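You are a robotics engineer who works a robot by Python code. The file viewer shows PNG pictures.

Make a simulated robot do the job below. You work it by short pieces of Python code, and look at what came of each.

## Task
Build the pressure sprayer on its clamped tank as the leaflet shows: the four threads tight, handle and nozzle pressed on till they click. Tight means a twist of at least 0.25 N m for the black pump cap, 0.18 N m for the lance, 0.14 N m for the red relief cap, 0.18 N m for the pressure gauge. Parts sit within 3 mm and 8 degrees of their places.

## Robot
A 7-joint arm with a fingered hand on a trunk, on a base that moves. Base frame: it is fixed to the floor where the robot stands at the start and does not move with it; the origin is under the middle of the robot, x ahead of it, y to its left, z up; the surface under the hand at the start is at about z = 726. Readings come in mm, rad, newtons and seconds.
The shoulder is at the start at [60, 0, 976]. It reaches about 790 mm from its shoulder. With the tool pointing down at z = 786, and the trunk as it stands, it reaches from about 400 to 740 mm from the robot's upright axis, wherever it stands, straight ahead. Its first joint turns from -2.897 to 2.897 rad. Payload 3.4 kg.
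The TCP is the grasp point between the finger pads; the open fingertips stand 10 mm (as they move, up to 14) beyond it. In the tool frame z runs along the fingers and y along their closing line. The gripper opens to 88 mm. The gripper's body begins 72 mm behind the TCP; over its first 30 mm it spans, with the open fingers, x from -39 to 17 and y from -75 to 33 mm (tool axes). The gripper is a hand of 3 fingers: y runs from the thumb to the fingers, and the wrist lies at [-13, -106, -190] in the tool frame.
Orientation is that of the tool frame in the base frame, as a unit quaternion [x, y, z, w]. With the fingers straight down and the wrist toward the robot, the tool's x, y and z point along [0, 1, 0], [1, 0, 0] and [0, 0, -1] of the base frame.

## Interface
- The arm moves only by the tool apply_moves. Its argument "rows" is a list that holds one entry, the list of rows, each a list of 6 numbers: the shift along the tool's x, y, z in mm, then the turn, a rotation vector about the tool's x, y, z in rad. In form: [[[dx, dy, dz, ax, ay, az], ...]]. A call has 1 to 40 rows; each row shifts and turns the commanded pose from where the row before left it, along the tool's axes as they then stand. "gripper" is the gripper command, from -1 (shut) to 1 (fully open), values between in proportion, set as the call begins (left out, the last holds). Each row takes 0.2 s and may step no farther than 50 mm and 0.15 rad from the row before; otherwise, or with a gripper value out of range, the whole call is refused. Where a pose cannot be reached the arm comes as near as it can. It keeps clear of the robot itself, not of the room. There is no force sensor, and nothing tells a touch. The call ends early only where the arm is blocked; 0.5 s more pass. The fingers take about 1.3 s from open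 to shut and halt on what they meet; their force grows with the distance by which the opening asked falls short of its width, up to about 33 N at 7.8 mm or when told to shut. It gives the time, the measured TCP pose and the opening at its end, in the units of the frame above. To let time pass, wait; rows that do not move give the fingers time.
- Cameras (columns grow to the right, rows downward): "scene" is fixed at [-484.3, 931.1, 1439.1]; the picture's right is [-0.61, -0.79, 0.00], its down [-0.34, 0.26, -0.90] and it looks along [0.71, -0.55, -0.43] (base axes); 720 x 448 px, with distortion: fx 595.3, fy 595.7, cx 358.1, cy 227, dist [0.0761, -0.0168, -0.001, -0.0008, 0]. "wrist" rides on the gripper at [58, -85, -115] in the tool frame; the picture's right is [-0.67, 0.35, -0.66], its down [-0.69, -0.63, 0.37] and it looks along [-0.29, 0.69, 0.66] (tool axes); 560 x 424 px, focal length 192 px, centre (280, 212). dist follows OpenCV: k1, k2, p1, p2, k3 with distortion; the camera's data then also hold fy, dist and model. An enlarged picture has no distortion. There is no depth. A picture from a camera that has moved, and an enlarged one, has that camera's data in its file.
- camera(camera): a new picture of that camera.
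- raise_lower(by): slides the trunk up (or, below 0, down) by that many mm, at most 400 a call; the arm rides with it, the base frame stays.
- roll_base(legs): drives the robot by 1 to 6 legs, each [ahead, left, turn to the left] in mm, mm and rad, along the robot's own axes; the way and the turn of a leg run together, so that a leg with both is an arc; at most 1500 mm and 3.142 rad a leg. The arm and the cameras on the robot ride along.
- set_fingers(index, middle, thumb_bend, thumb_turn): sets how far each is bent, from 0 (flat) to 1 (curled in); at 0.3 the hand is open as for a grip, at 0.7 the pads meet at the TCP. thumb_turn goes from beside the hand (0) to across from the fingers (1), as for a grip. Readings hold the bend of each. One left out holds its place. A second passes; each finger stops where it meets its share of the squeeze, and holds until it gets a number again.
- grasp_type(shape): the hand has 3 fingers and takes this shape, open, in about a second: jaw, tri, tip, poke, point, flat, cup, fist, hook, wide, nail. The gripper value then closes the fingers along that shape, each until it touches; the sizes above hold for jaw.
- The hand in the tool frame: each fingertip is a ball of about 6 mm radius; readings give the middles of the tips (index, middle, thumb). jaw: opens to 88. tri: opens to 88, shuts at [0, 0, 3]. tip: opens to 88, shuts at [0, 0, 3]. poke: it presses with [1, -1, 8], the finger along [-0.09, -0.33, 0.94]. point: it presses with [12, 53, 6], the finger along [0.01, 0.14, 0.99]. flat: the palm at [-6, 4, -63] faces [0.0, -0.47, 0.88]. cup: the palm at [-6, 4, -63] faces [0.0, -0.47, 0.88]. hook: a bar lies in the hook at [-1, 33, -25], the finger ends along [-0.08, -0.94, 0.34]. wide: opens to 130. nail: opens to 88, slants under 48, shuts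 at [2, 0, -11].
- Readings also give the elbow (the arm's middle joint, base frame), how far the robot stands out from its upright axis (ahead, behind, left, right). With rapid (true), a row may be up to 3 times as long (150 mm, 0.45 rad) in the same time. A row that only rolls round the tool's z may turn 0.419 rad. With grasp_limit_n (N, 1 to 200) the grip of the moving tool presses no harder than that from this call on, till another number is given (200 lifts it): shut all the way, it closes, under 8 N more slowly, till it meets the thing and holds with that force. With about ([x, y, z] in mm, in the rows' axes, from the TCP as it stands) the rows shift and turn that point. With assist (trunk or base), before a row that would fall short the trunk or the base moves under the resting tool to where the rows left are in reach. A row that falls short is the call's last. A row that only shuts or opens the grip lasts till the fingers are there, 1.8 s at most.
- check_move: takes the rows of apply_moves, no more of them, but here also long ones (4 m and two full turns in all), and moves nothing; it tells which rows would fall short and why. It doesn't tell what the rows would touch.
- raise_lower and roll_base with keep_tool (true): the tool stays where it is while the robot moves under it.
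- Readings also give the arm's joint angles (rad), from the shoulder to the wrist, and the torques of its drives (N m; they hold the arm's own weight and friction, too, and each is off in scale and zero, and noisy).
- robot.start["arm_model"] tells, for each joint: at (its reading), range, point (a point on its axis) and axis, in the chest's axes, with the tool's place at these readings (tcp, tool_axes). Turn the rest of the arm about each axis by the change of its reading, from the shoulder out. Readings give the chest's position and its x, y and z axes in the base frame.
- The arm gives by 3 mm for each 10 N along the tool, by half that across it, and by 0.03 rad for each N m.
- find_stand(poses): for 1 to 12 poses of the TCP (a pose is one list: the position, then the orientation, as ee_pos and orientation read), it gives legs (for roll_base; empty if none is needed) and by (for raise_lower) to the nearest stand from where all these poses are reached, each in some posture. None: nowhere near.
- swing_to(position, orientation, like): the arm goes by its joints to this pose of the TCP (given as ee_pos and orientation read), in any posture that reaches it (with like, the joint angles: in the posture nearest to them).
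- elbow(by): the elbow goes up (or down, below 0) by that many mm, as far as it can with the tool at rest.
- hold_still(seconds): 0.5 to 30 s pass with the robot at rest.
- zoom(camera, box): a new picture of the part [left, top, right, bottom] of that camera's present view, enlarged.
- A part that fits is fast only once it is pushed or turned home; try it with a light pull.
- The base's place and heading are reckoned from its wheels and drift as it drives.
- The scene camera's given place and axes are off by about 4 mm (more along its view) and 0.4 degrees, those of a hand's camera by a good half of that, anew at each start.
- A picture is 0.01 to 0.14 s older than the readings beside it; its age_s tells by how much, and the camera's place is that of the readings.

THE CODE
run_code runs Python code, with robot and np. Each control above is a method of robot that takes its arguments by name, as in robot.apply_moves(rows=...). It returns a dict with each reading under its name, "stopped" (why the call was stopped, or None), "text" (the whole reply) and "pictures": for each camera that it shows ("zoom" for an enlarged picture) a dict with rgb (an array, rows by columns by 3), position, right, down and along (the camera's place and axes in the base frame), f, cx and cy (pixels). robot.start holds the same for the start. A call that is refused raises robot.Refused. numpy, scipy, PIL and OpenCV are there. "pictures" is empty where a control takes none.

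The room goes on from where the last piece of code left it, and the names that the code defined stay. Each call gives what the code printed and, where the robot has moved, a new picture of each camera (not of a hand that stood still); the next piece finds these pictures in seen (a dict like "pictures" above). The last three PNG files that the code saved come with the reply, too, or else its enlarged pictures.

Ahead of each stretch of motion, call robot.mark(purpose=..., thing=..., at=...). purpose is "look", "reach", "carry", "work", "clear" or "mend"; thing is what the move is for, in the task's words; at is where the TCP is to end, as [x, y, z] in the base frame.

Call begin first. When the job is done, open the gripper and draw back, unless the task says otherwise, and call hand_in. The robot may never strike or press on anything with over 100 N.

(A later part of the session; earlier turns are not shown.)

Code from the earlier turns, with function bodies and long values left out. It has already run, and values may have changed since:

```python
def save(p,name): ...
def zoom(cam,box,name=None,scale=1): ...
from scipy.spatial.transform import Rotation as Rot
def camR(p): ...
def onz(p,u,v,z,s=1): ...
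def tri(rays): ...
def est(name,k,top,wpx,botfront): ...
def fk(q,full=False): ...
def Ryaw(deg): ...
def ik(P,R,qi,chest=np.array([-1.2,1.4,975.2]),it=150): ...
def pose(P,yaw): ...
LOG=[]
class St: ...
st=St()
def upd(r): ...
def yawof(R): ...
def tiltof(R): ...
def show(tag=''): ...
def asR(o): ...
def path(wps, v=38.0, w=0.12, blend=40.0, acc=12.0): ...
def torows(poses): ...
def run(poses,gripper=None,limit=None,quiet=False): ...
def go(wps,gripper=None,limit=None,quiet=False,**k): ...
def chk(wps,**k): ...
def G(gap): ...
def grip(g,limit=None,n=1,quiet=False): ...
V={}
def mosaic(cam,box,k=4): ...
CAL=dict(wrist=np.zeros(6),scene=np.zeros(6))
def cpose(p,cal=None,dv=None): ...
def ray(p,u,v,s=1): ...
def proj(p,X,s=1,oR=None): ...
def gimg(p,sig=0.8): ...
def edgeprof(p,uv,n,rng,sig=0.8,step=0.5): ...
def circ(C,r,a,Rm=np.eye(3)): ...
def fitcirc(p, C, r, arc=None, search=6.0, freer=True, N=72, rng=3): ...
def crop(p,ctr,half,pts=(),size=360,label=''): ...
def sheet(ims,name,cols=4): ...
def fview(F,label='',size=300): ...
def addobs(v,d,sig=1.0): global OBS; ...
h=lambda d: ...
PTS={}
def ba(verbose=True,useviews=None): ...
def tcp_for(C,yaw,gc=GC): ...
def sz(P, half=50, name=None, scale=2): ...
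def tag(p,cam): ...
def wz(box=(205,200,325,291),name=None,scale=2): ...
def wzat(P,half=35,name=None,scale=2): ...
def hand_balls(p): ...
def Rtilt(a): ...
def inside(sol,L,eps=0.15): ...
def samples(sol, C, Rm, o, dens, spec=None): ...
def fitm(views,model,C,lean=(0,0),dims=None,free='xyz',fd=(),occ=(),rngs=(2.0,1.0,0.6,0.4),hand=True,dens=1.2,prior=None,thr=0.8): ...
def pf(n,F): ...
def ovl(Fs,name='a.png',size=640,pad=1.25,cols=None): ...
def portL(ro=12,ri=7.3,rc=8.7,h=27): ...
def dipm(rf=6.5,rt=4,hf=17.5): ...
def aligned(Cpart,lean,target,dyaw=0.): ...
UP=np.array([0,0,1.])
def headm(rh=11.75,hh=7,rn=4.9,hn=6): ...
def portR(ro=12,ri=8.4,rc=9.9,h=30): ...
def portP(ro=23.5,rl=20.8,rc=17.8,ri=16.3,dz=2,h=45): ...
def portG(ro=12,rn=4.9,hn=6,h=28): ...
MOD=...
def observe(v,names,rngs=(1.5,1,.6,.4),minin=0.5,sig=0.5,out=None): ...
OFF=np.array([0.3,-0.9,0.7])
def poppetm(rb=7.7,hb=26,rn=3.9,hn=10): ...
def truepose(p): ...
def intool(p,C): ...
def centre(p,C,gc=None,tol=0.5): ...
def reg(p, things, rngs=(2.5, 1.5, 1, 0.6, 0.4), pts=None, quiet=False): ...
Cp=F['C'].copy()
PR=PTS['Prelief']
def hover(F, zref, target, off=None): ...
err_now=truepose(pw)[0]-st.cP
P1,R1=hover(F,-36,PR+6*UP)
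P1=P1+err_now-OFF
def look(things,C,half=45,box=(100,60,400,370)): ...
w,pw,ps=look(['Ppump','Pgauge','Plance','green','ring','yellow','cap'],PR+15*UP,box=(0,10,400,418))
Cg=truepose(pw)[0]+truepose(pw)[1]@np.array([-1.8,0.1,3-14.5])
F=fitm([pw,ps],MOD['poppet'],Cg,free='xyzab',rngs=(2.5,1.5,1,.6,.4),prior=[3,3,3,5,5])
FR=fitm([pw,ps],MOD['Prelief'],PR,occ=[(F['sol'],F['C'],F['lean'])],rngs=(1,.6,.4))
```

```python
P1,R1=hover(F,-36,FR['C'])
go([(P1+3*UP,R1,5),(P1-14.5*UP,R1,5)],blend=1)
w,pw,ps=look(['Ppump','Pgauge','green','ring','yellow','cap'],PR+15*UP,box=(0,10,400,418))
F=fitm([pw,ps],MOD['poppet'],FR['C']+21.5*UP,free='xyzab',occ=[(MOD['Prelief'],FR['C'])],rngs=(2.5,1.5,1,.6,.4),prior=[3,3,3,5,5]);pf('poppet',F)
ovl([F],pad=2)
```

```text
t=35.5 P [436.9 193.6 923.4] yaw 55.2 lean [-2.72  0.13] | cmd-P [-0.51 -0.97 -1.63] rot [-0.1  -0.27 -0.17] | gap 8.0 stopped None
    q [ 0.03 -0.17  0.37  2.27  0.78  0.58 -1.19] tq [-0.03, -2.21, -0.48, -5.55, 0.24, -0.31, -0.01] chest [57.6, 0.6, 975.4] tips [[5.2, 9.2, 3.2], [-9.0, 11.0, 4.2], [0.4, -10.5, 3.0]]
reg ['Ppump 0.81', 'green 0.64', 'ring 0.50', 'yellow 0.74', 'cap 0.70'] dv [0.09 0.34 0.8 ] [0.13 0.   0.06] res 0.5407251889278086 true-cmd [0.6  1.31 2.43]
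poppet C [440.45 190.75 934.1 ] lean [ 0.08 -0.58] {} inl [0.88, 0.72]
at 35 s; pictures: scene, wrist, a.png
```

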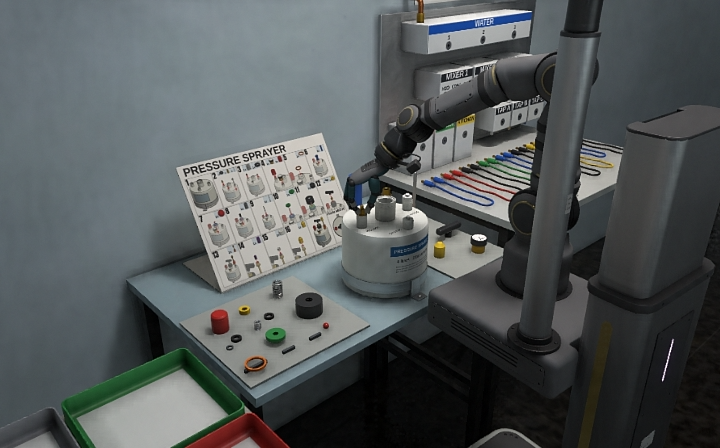

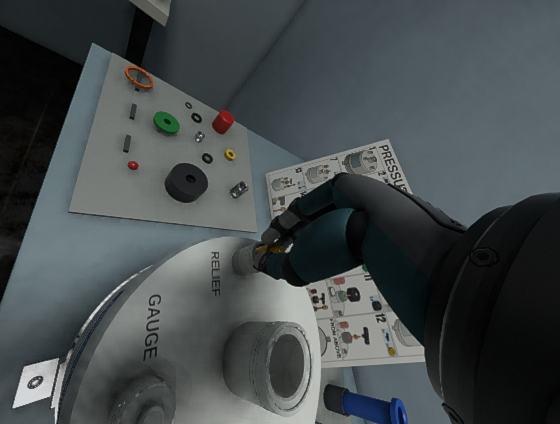

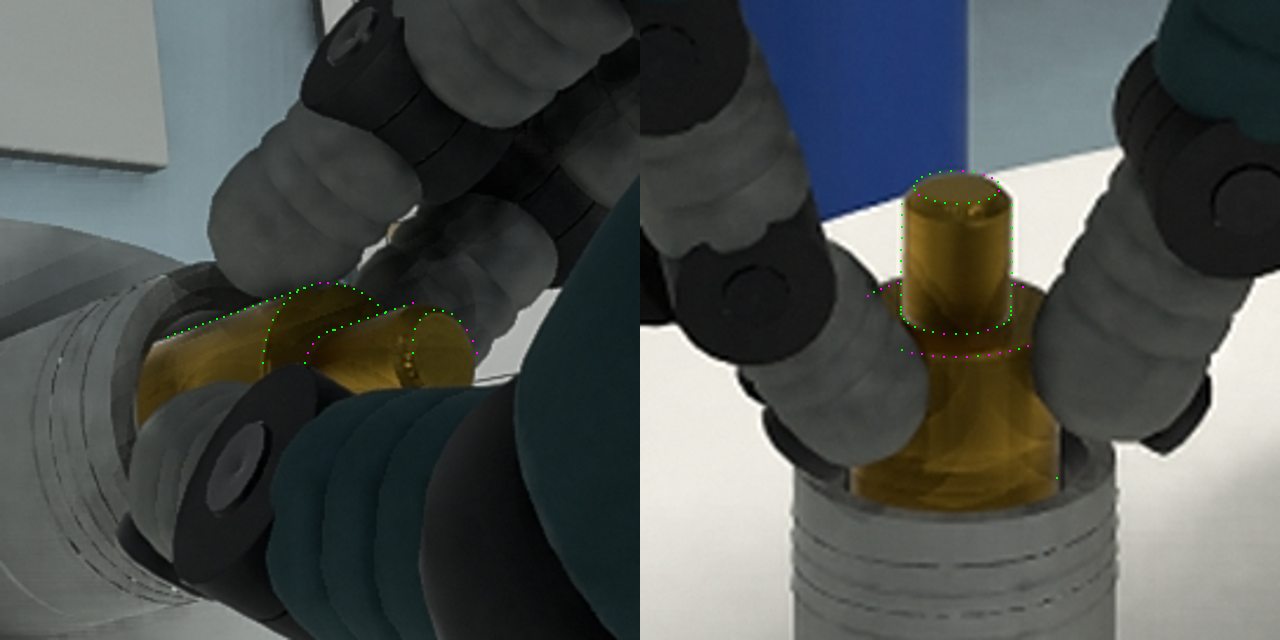

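```python
robot.mark(purpose='clear',thing='brass valve pin',at=(st.cP+45*UP).tolist())
grip(G(30),quiet=True)
ps=sz(PR+15*UP,45,'a.png')
def washm(ro=10.75,ri=5.3,rc=6.1,h=5): return [(rc,ro,-0.8,0,'tis'),(ri,ro,-h,-0.8,'bsj')]
for n in ('washA','washB'):
    p=sz(PTS[n],30)
    F=fitm([p,V['w4'],V['w5']],washm,PTS[n],dims=dict(ro=10.75,ri=5.3,rc=6.1,h=5),fd=('ro','ri','rc','h'),rngs=(1,.6,.4),hand=False);pf(n,F);MOD[n]=F['sol'];globals()['F'+n]=F
sheet(ovl([FwashA],None,400)+ovl([FwashB],None,400),'b.png',3)
A=PTS['washA']
robot.mark(purpose='reach',thing='black seal for the gauge port',at=[A[0],A[1],733.])
go([(st.cP+[0,0,48],55,25),((450,330,950),55),((A[0],A[1],800),55)],blend=[24,70])
r=robot.grasp_type(shape='nail');upd(r);print(r['text'])
```

```text
washA C [464.62 422.94 733.26] lean [0. 0.] {'ro': 10.67, 'ri': 6.33, 'rc': 5.78, 'h': 4.63} inl [0.71, 0.72, 0.72]
washB C [436.25 514.09 733.18] lean [0. 0.] {'ro': 10.63, 'ri': 6.35, 'rc': 5.5, 'h': 4.65} inl [0.61, 0.57, 0.75]
 t=40.6 P [464.5 422.6 801.6] yaw 55.0 lean [0.25 0.04] | cmd-P [ 0.26  0.25 -1.6 ] rot [ 0.04 -0.25  0.02] | gap 29.9 stopped None
    q [-0.62  0.65  0.28  1.63 -0.27  0.24  0.07] tq [0.61, -7.47, 1.25, -4.7, 0.04, -0.55, -0.01] chest [57.9, 1.0, 975.4] tips [[4.8, 21.1, 2.6], [-8.3, 21.2, 2.5], [-0.1, -22.0, 2.6]]
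time: 41.5
ee_pos: [464.5, 422.5, 801.6]
orientation: [0.301, 0.954, -0.001, -0.002]
finger_gap: 78.3
shape: nail
bend: [0.31, 0.9, 0.33, 0.98]
fingertips: [[-0.2, 48.2, 1.9], [-8.4, -2.9, -36.6], [0.4, -49.6, 2.4]]
joint angles: [-0.618, 0.653, 0.283, 1.634, -0.265, 0.244, 0.066]
joint torques: [0.17, -7.29, 1.02, -5.01, 0.02, -0.63, 0.0]
elbow: [263.6, 111.9, 1162.1]
trunk travel left (down, up): [-449.0, 141.0]
robot x, y, heading: [60.5, -1.0, -0.003]
stands out: [443.0, 259.0, 473.0, 237.0]
chest position: [57.9, 1.0, 975.4]
chest axes: [[1.0, -0.0003, 0.0003], [0.0003, 1.0, -0.0012], [-0.0003, 0.0012, 1.0]]
at 42 s; pictures: scene, wrist, a.png, b.png
```

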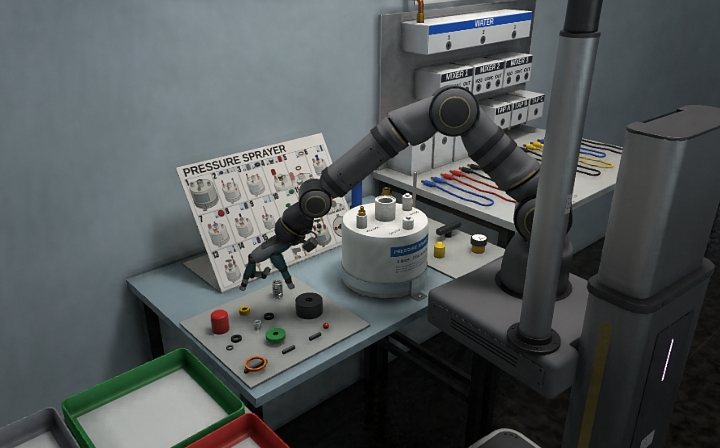

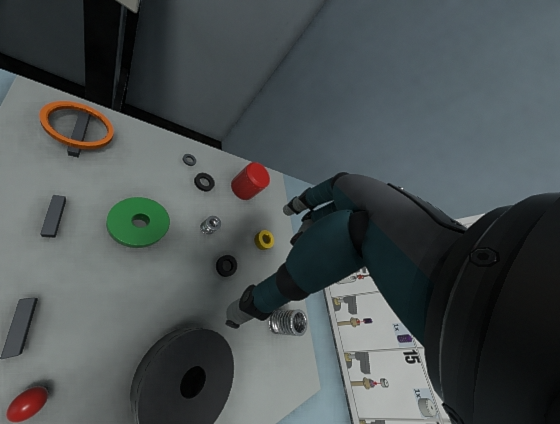

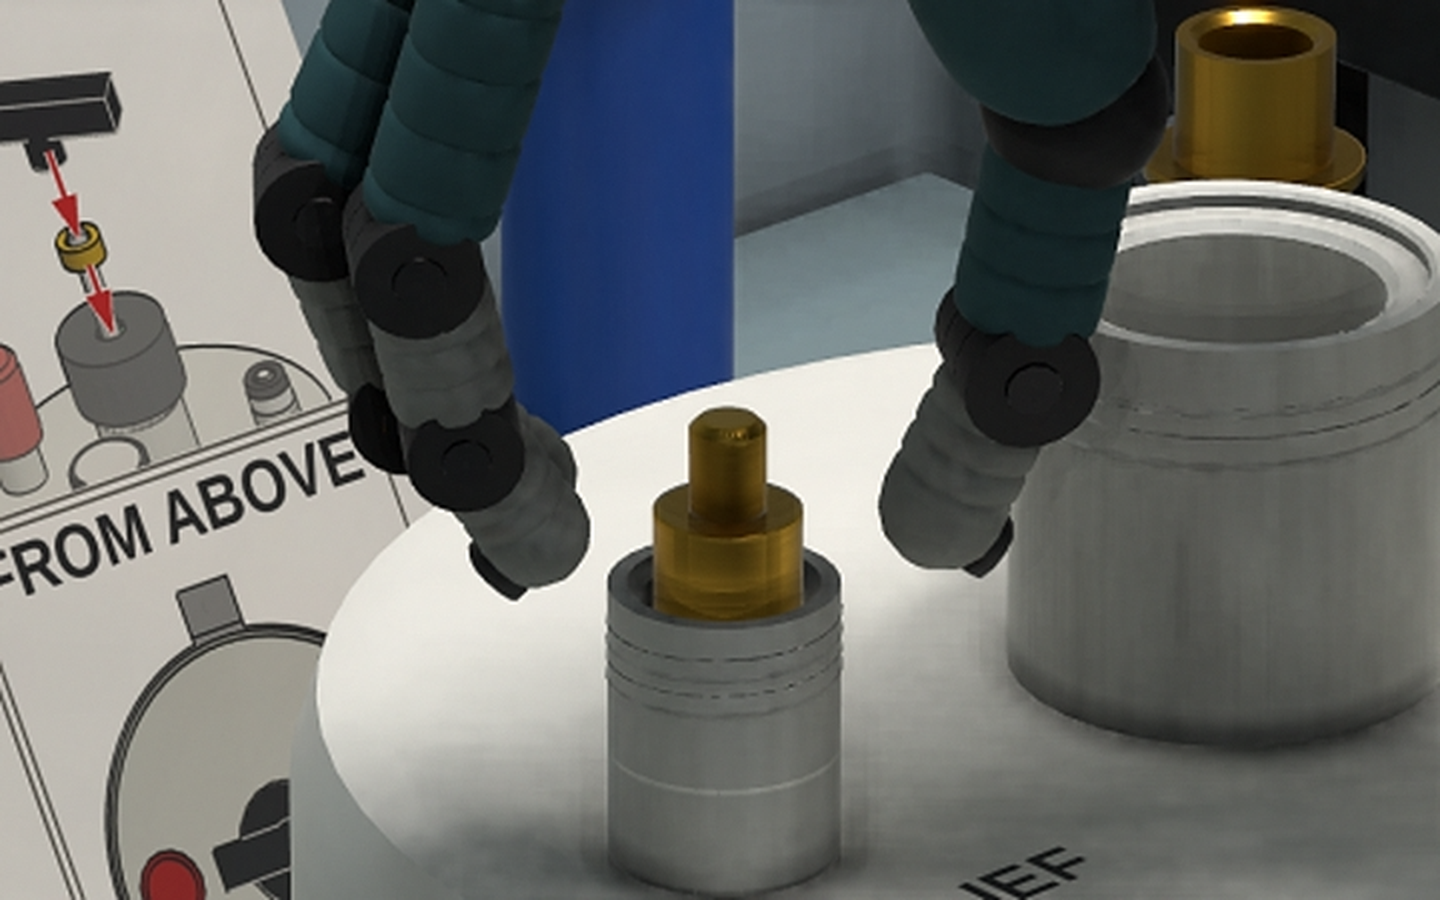

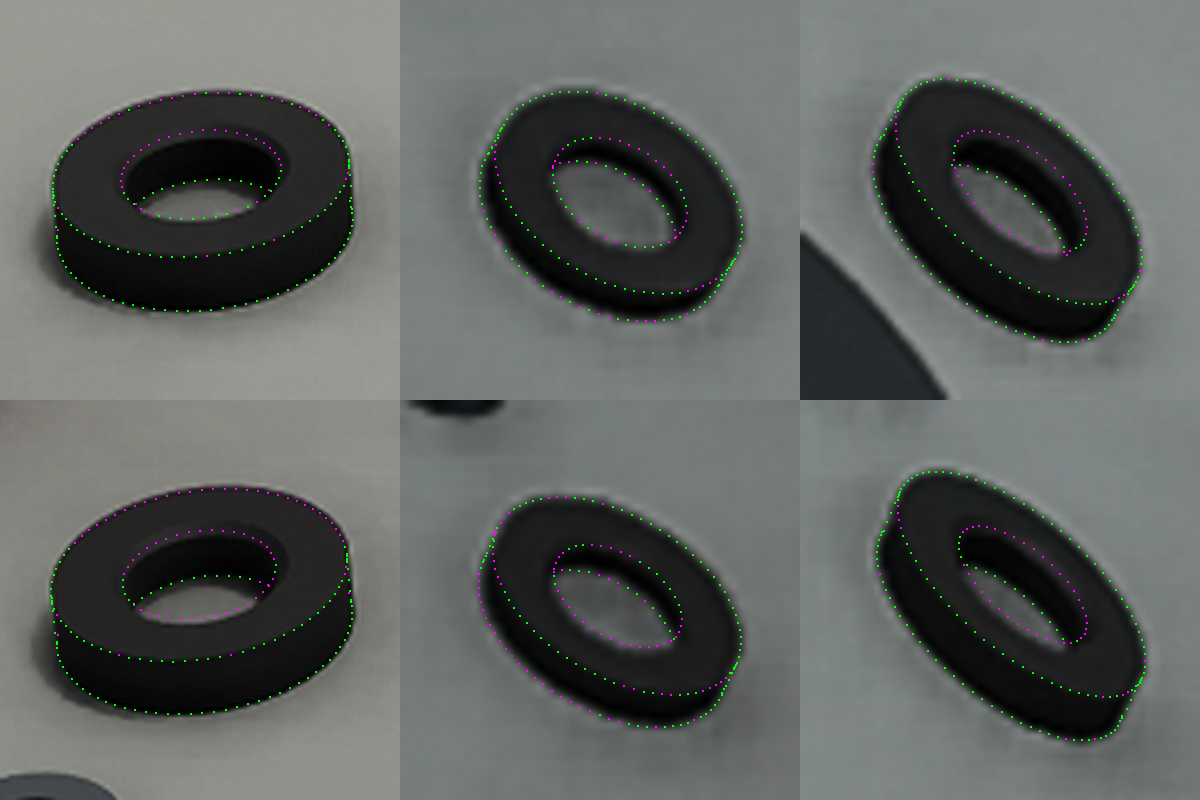

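```python
A=FwashA['C'].copy();PTS['washA']=A;PTS['washB']=FwashB['C'].copy()
MOD['washA']=MOD['washB']=[(6.4,10.65,-0.8,0,'ts'),(5.7,10.65,-4.0,-0.8,'isj'),(6.4,10.65,-4.8,-4.0,'b')]
go([((A[0],A[1],745),55,20)],gripper=G(32))
V['w7']=w=mosaic('wrist',[0,60,400,418]);observe('w7',['green','ring','yellow','cap','washA','washB'],rngs=(2.5,1.5,1,.6,.4));ba(False)
print(CAL,'true-cmd',truepose(w)[0]-st.cP,intool(w,PTS['washA']),st.r['bend'])
pw=wz(name='a.png');ps=sz(A+10*UP,40,'b.png')
```

```text
t=45.3 P [463.9 422.5 747.1] yaw 55.0 lean [0.25 0.04] | cmd-P [ 0.72  0.44 -2.1 ] rot [ 0.04 -0.25  0.02] | gap 35.2 stopped None
    q [-0.67  0.77  0.21  1.63 -0.28  0.12  0.09] tq [0.09, -7.35, 0.8, -4.35, 0.01, -0.72, 0.04] chest [57.9, 1.0, 975.4] tips [[0.5, 21.3, -11.5], [-7.5, -3.8, -40.8], [0.8, -26.5, -11.3]]
w7 ['green 0.58 0.8', 'yellow 0.30 1.5', 'cap 0.63 0.3', 'washA 0.68 0.3', 'washB 0.93 0.8']
{'wrist': array([ 2.47, -1.11,  1.68, -0.  ,  0.  , -0.  ]), 'scene': array([ 7.02, -0.51, -7.08,  0.  ,  0.  ,  0.  ])} true-cmd [-0.51 -0.64  1.69] [ 0.03  0.53 13.12] [0.66, 0.93, 0.4, 1.0]
at 45 s; pictures: scene, wrist, a.png, b.png
```

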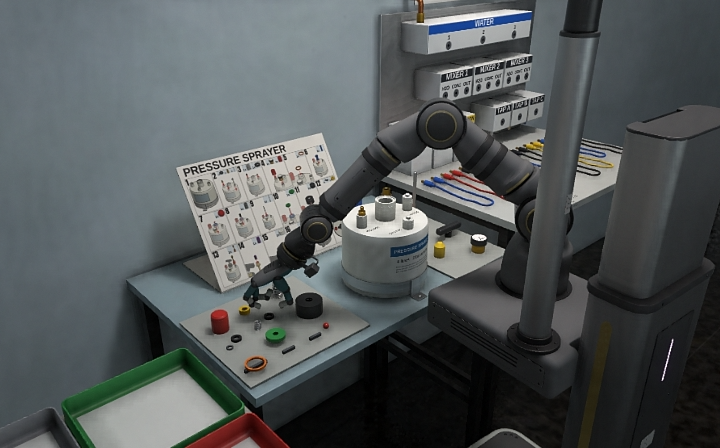

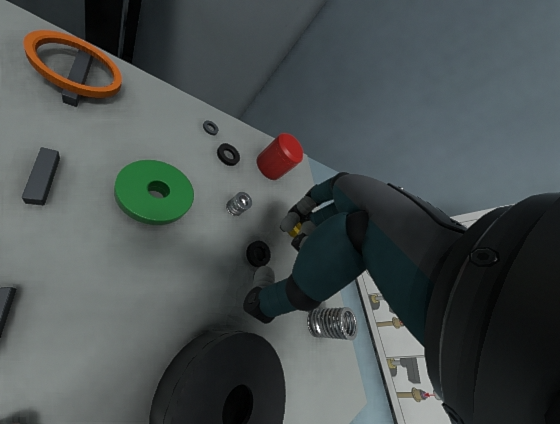

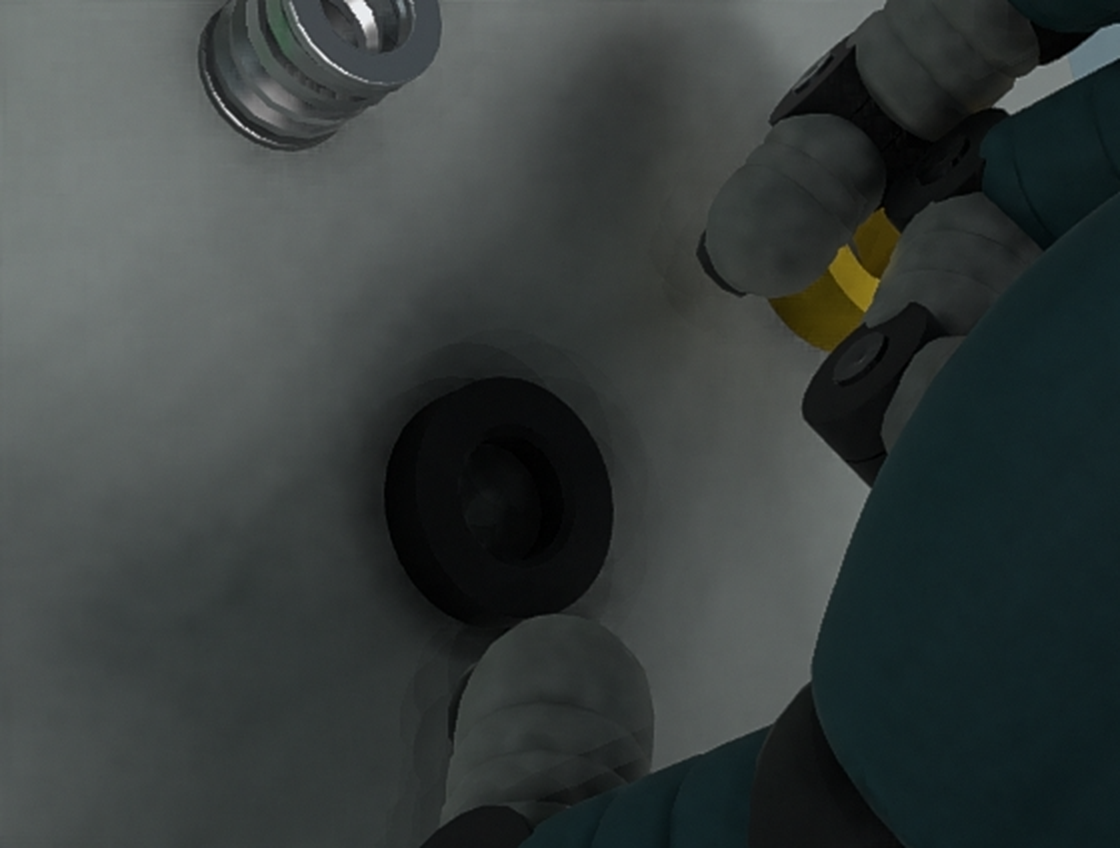

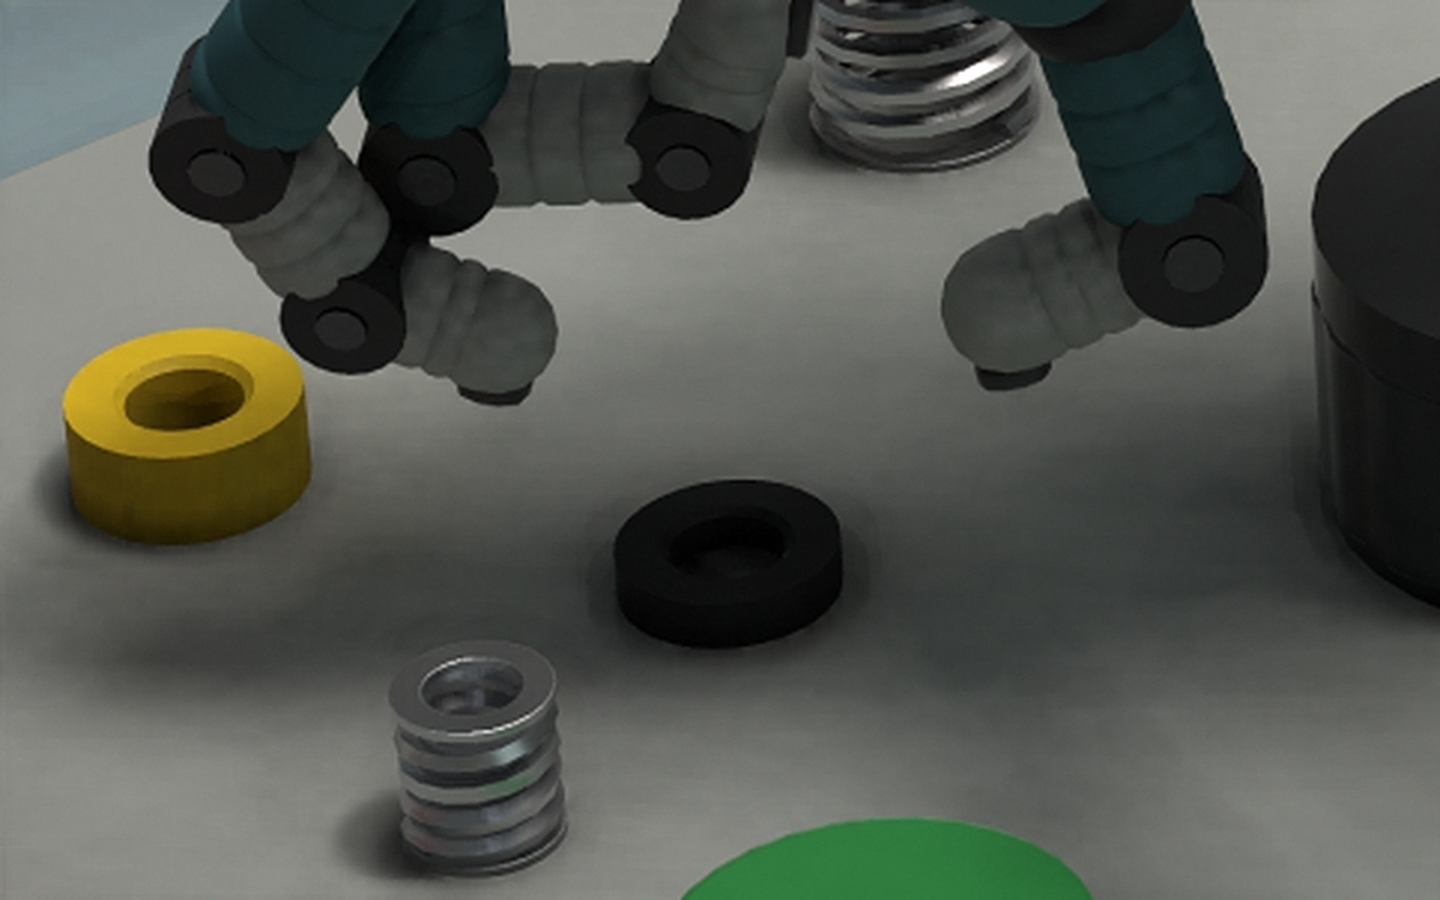

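```python
NC=np.array([0.9,-1.8,-5.1])   # middle between the nails' lower faces
MAT=728.3
P,R=truepose(w);d=np.array([*PTS['washA'][:2],MAT-0.8])-(P+R@NC);print(d)
go([(st.cP+[d[0],d[1],d[2]*0.5],st.cR,8),(st.cP+d,st.cR,4)],blend=4)
w=mosaic('wrist',[0,60,400,418]);reg(w,['green','cap','washB']);pw=wz(name='a.png');ps=sz(A+10*UP,40,'b.png');print(intool(w,PTS['washA']),st.r['bend'])
```

```text
[  1.98   1.4  -24.3 ]
 t=47.0 P [464.8 425.8 723. ] yaw 55.0 lean [0.25 0.04] | cmd-P [ 1.8  -1.46 -2.3 ] rot [ 0.04 -0.25  0.02] | gap 32.3 stopped None
    q [-0.69  0.84  0.18  1.6  -0.29  0.08  0.09] tq [0.63, -8.13, 0.86, -4.09, -0.01, -0.73, 0.0] chest [57.9, 1.0, 975.4] tips [[0.8, 21.5, -11.6], [-6.7, -4.0, -39.0], [1.1, -22.9, -11.9]]
reg ['green 0.63', 'washB 0.84'] dv [-2.    0.71  0.37] [ 0.01 -0.    0.  ] res 0.09305162119903798 true-cmd [-3.8   2.16  2.67]
[ -3.38  -2.22 -10.21] [0.65, 0.93, 0.45, 1.0]
at 47 s; pictures: scene, wrist, a.png, b.png
```

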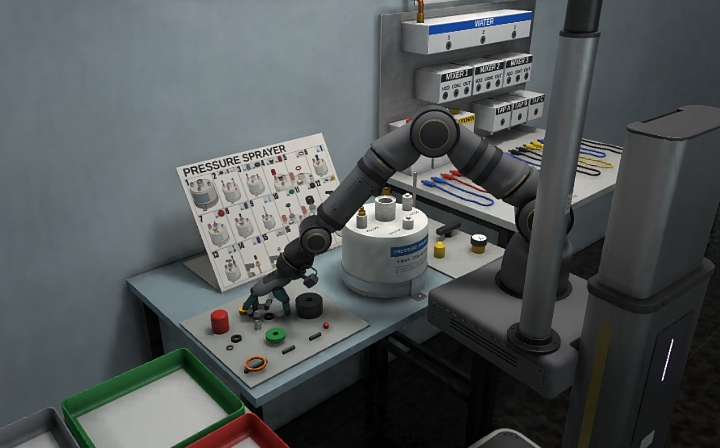

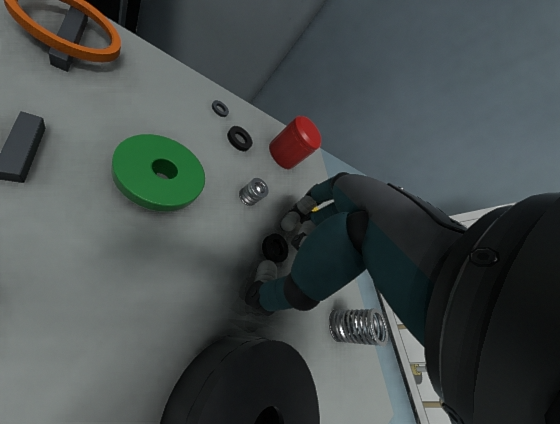

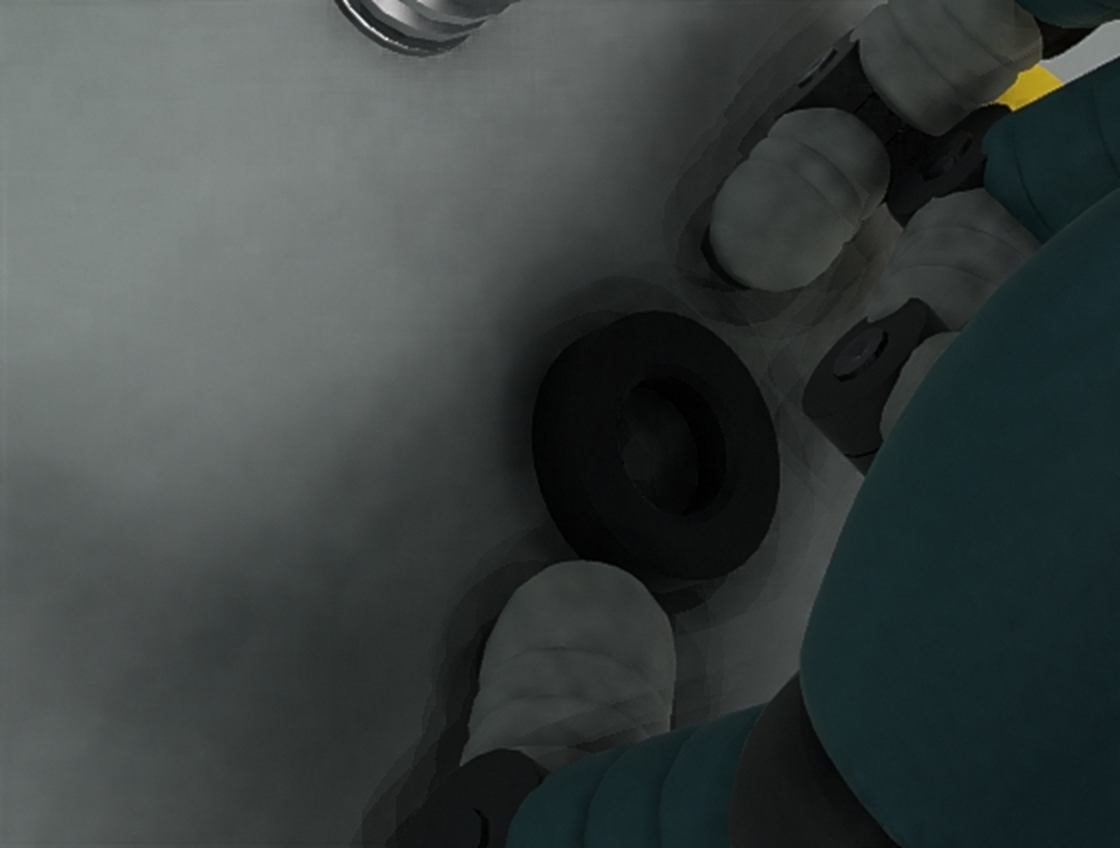

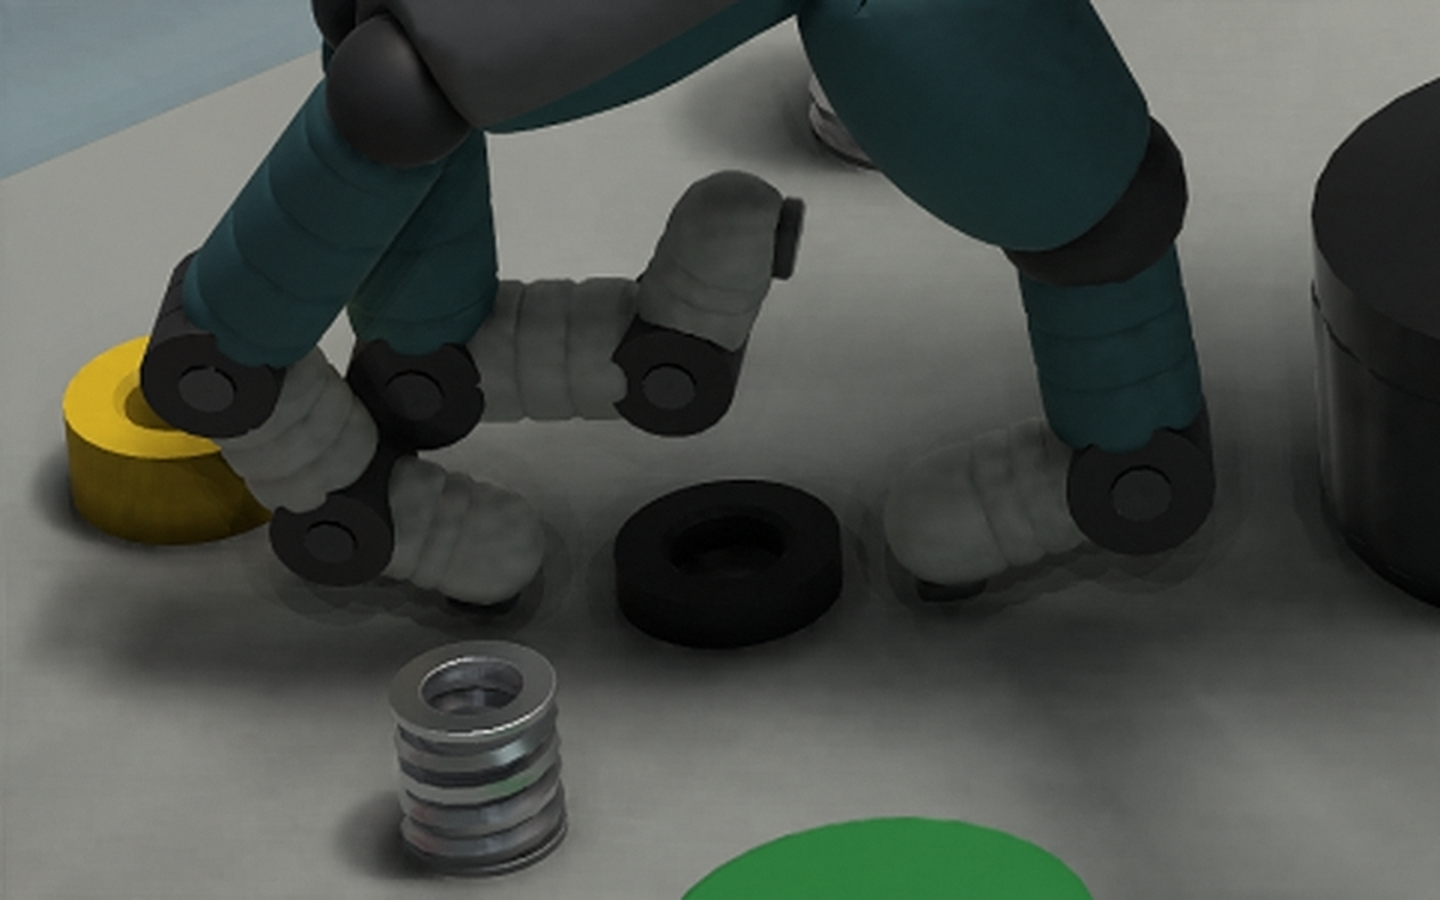

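```python
print(PTS['washA'],PTS['washB'],PTS['green'])
out=[]
for n in ['green','washB','washA','ring','cap']:
    for rn in [(4,2.5,1.5,1,.6,.4)]:
        try:
            w['dv']=np.zeros(6);F=fitm([w],MOD[n],PTS[n],free='xy',rngs=rn,hand=False,prior=[3,3,3,1,1]);print(n,F['C']-PTS[n],F['inl']);out.append(F)
        except Exception as e: print(n,e)
sheet([ovl([F],None,320)[0] for F in out],'a.png',5)
reg(w,['green','washB','washA','cap']);pw['dv']=w['dv']
for a,b in (((778,222),(490,550)),((583,650),(943,525))):
    X,e=tri([ray(pw,*a,2),ray(ps,*b,2)]);print(X,e,intool(pw,X))
print(intool(pw,PTS['washA']))
```

```text
[464.34 422.75 733.57] [435.86 513.88 733.6 ] [384.64 453.22 744.71]
green [ 1.98 -1.    0.  ] [0.65]
washB [ 1.78 -1.15  0.  ] [0.83]
washA [ 1.64 -0.68  0.  ] [0.8]
ring [0. 0. 0.] [0.0]
cap [ 1.52 -0.56  0.  ] [0.65]
Traceback (most recent call last):
  File "code39", line 9, in <module>
    sheet([ovl([F],None,320)[0] for F in out],'a.png',5)
           ~~~~~~~~~~~~~~~~~^^^
IndexError: list index out of range
at 47 s; pictures: none, as the robot has not moved
```

```python
reg(w,['green','washB','washA','cap']);pw['dv']=w['dv']
for a,b in (((778,222),(490,550)),((583,650),(943,525))):
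    X,e=tri([ray(pw,*a,2),ray(ps,*b,2)]);print(X,e,intool(pw,X))
print(intool(pw,PTS['washA']))
P,R=truepose(pw);tp=P+pw['tips']@R.T
sheet([crop(pw,(320,220),200,[proj(pw,tp),proj(pw,PTS['washA'])],700),crop(ps,(360,260),170,[proj(ps,tp),proj(ps,PTS['washA'])],700)],'a.png')
for l in LOG: print(l['time'],l['ee_pos'],l['robot x, y, heading'],l['chest position'],np.round(fk(np.array(l['joint angles']))[0]+[59,0.5,975.5]-l['ee_pos'],1))
```

```text
reg ['green 0.60', 'washB 0.85', 'washA 0.82'] dv [-2.05  0.5   0.51] [0.01 0.06 0.  ] res 0.5876132475668783 true-cmd [-3.85  1.95  2.81]
[475.64 442.28 735.58] [0.64692802677691, 0.6469280267769167] [ -1.33  20.45 -12.15]
[451.78 406.3  735.54] [0.13116016292475405, 0.1311601629247449] [ -2.44 -22.72 -11.96]
[ -3.3   -2.02 -10.07]
1.1 [539.6, -159.7, 1081.2] [60.5, -1.0, -0.003] [58.6, 0.8, 974.5] [ 0.6 -0.7  0.3]
4.3 [759.8, -140.3, 942.0] [60.5, -1.0, -0.003] [59.5, -0.4, 975.7] [-0.2 -0.3 -0.5]
5.6 [751.0, -140.3, 903.6] [60.5, -1.0, -0.003] [59.4, -0.3, 975.7] [0.3 0.3 0.5]
7.2 [750.9, -140.4, 903.5] [60.5, -1.0, -0.003] [59.5, -0.3, 975.7] [0.4 0.4 0.6]
12.6 [449.5, 47.1, 1107.9] [60.5, -1.0, -0.003] [59.5, 1.0, 974.0] [0.6 0.5 0.9]
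16.0 [448.3, 50.2, 923.8] [60.5, -1.0, -0.003] [59.5, 1.0, 974.0] [-0.3 -0.9 -0.6]
17.3 [447.5, 50.4, 912.2] [60.5, -1.0, -0.003] [59.5, 1.0, 974.0] [ 1.  -0.5  1. ]
18.7 [447.9, 50.5, 912.3] [60.5, -1.0, -0.003] [59.5, 1.0, 974.0] [ 1.1 -0.7  0.9]
23.7 [323.2, 443.2, 754.0] [60.5, -1.0, -0.003] [57.6, 1.1, 975.3] [-0.7 -0.3  0.6]
24.5 [325.8, 442.4, 751.5] [60.5, -1.0, -0.003] [57.6, 1.1, 975.3] [-1.2 -0.3  0.9]
26.2 [325.9, 442.5, 751.6] [60.5, -1.0, -0.003] [57.6, 1.1, 975.3] [ 0.1 -0.1  1.4]
27.4 [326.0, 442.5, 751.7] [60.5, -1.0, -0.003] [57.6, 1.1, 975.3] [-0.1 -0.1  1.3]
28.4 [326.6, 440.8, 753.3] [60.5, -1.0, -0.003] [57.6, 1.1, 975.3] [-1.6 -0.5  0.7]
29.8 [326.6, 440.9, 753.3] [60.5, -1.0, -0.003] [57.6, 1.1, 975.3] [-0.5 -0.8  0.4]
33.6 [439.0, 193.3, 942.9] [60.5, -1.1, -0.003] [57.6, 0.6, 975.4] [ 0.3 -0.5 -0.1]
35.5 [436.9, 193.6, 923.4] [60.5, -1.0, -0.003] [57.6, 0.6, 975.4] [ 0.6 -0.6 -0.3]
36.8 [436.9, 193.6, 923.5] [60.5, -1.0, -0.003] [57.6, 0.6, 975.4] [ 0.8 -0.9 -0.4]
40.6 [464.5, 422.6, 801.6] [60.5, -1.0, -0.003] [57.9, 1.0, 975.4] [-0.6  0.5  0.5]
41.5 [464.5, 422.5, 801.6] [60.5, -1.0, -0.003] [57.9, 1.0, 975.4] [-0.6  0.6  0.5]
45.3 [463.9, 422.5, 747.1] [60.5, -1.0, -0.003] [57.9, 1.0, 975.4] [ 0.5 -0.1  0.9]
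47.0 [464.8, 425.8, 723.0] [60.5, -1.0, -0.003] [57.9, 1.0, 975.4] [ 1.2 -2.1 -0.2]
at 47 s; pictures: a.png
```

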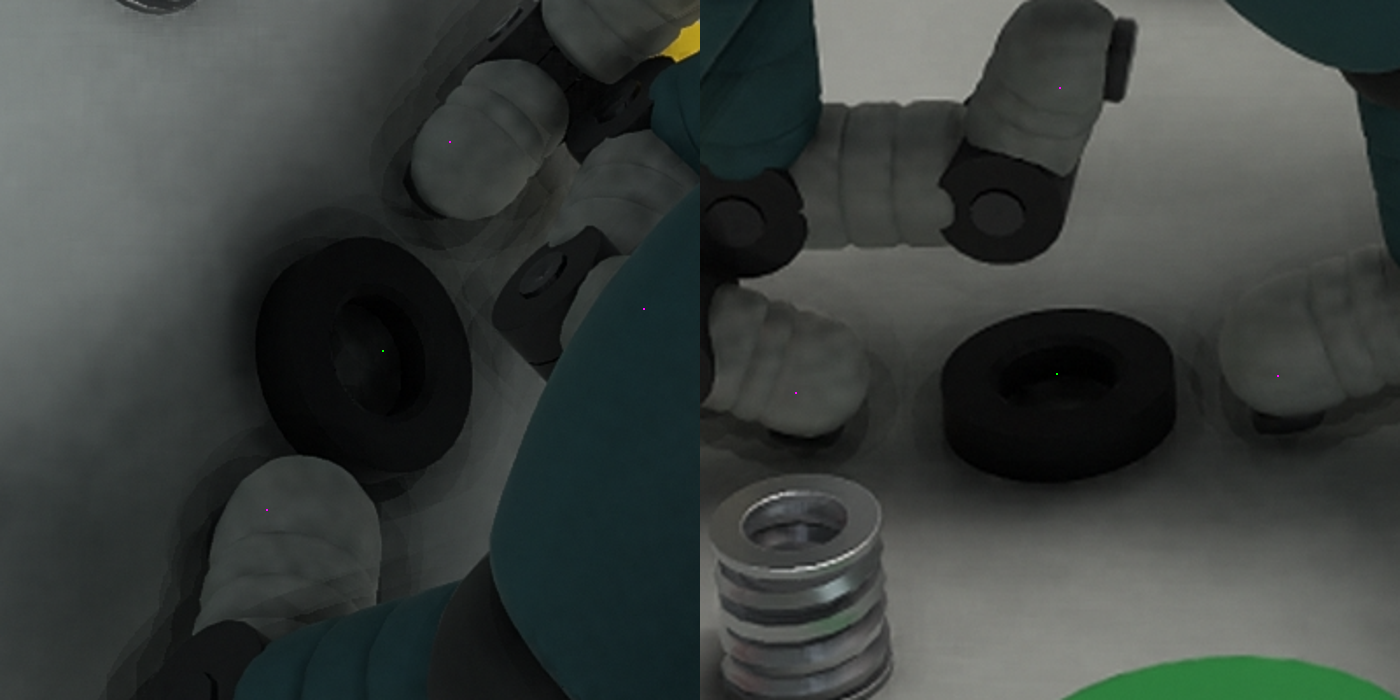

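```python
ims=[]
for v in ['w2','w3','w6','w5','w7']:
    p=V[v];P,R=truepose(p);tp=P+p['tips']@R.T;uv=proj(p,tp);c=proj(p,P)
    o,_=cpose(p);cs=[]
    for t in tp:
        d=(t-o)/np.linalg.norm(t-o);e1=np.cross(d,[0,0,1]);e1/=np.linalg.norm(e1);e2=np.cross(d,e1);a=np.linspace(0,6.28,40)[:,None]
        cs.append(proj(p,t+5.5*(np.cos(a)*e1+np.sin(a)*e2)))
    ims.append(crop(p,c+[10,-10],170,[uv,np.concatenate(cs)],520,v))
p=V['s3'];P,R=truepose(p);tp=P+p['tips']@R.T;ims.append(crop(p,proj(p,P),110,[proj(p,tp)],520,'s3'))
sheet(ims,'a.png',3)
```

```text
at 47 s; pictures: a.png
```

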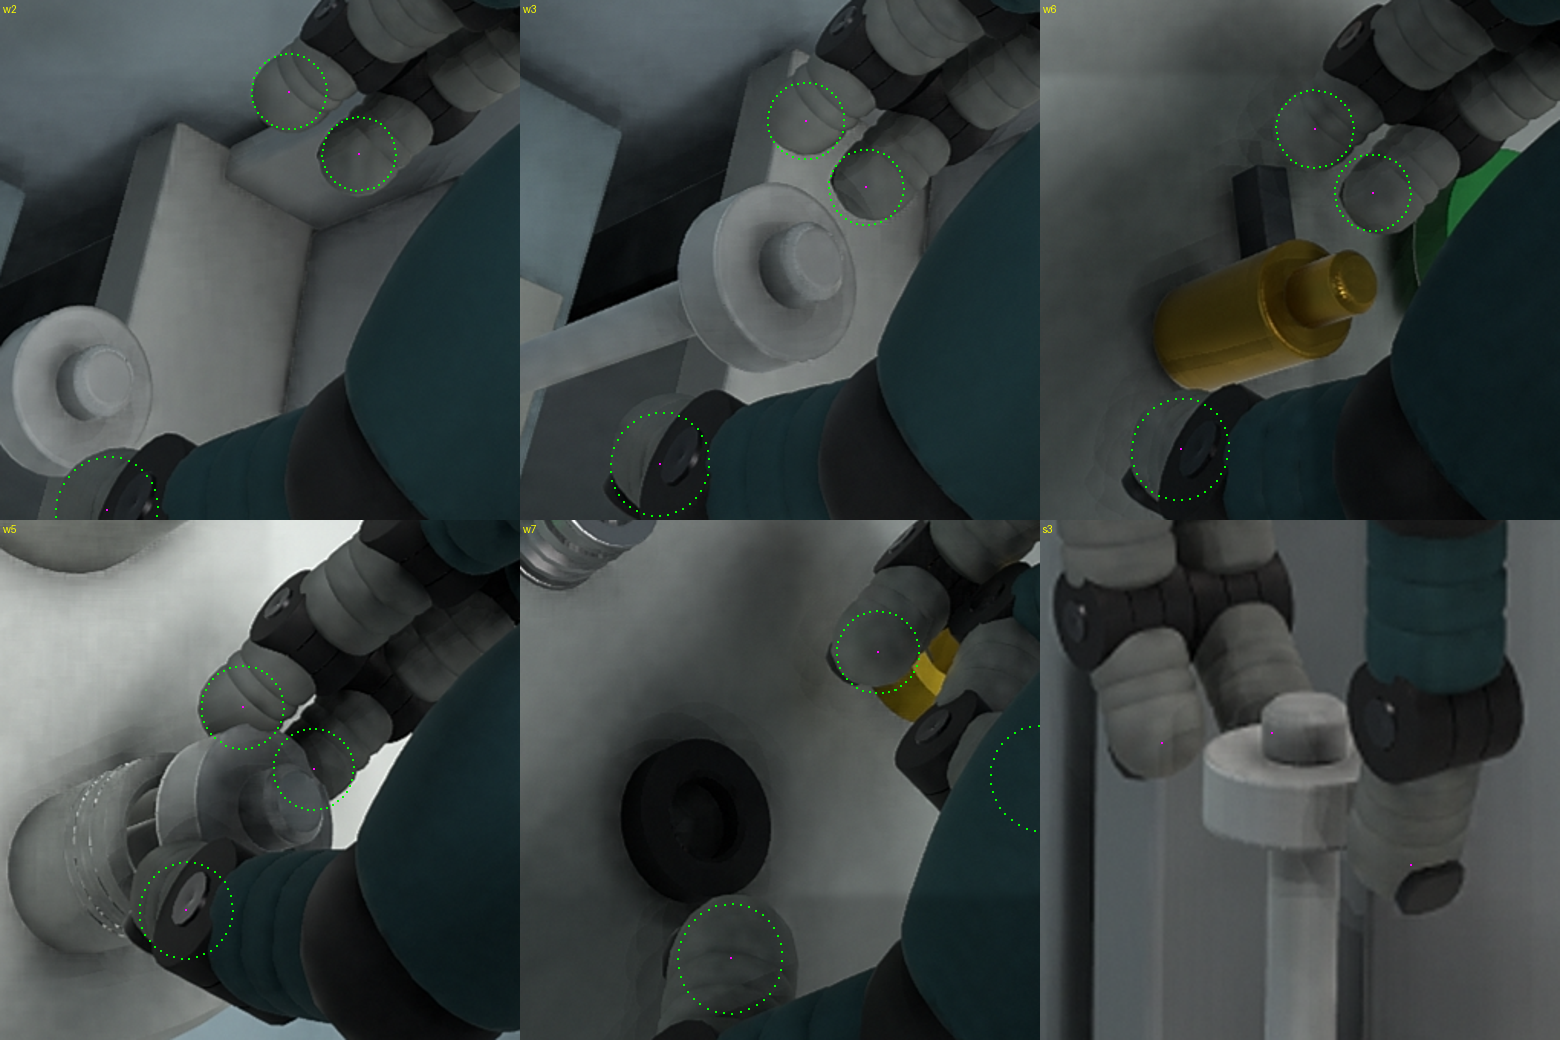

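```python
for v,p in list(V.items())+[('now',w),('pw',pw)]:
    if p['cam']=='wrist' and 'tR' in p:
        print(v,p['tR'].T@(np.array(p['position'])-p['tP']),np.degrees(Rot.from_matrix(p['tR'].T@camR(p)).as_rotvec()),p['age_s'])
r=robot.camera(camera='wrist');print(r['text'],r.keys(),r['pictures']['wrist']['position'],w['position'],st.r['pictures'].get('wrist',{}).get('position'))
```

```text
w1 [  57.94  -84.71 -115.14] [-41.53  46.67 130.95] 0.109
w2 [  59.01  -85.79 -113.26] [-41.62  46.71 130.77] 0.086
w3 [  59.12  -85.31 -115.06] [-41.6   46.78 130.82] 0.087
w4 [  58.86  -85.8  -115.14] [-41.41  47.22 130.85] 0.095
w5 [  59.43  -84.99 -113.06] [-41.65  46.91 130.84] 0.098
w6 [  58.96  -85.62 -113.38] [-41.69  46.88 131.02] 0.089
w7 [  59.64  -85.85 -114.34] [-41.58  46.78 130.7 ] 0.079
now [  55.42  -85.58 -113.16] [-41.56  46.64 130.87] 0.08
pw [  55.42  -85.58 -113.16] [-41.56  46.64 130.87] 0.08
taken dict_keys(['stopped', 'text', 'taken', 'pictures']) [370.8 387.6 836.6] [370.8 387.6 836.6] None
at 47 s; pictures: none, as the robot has not moved
```

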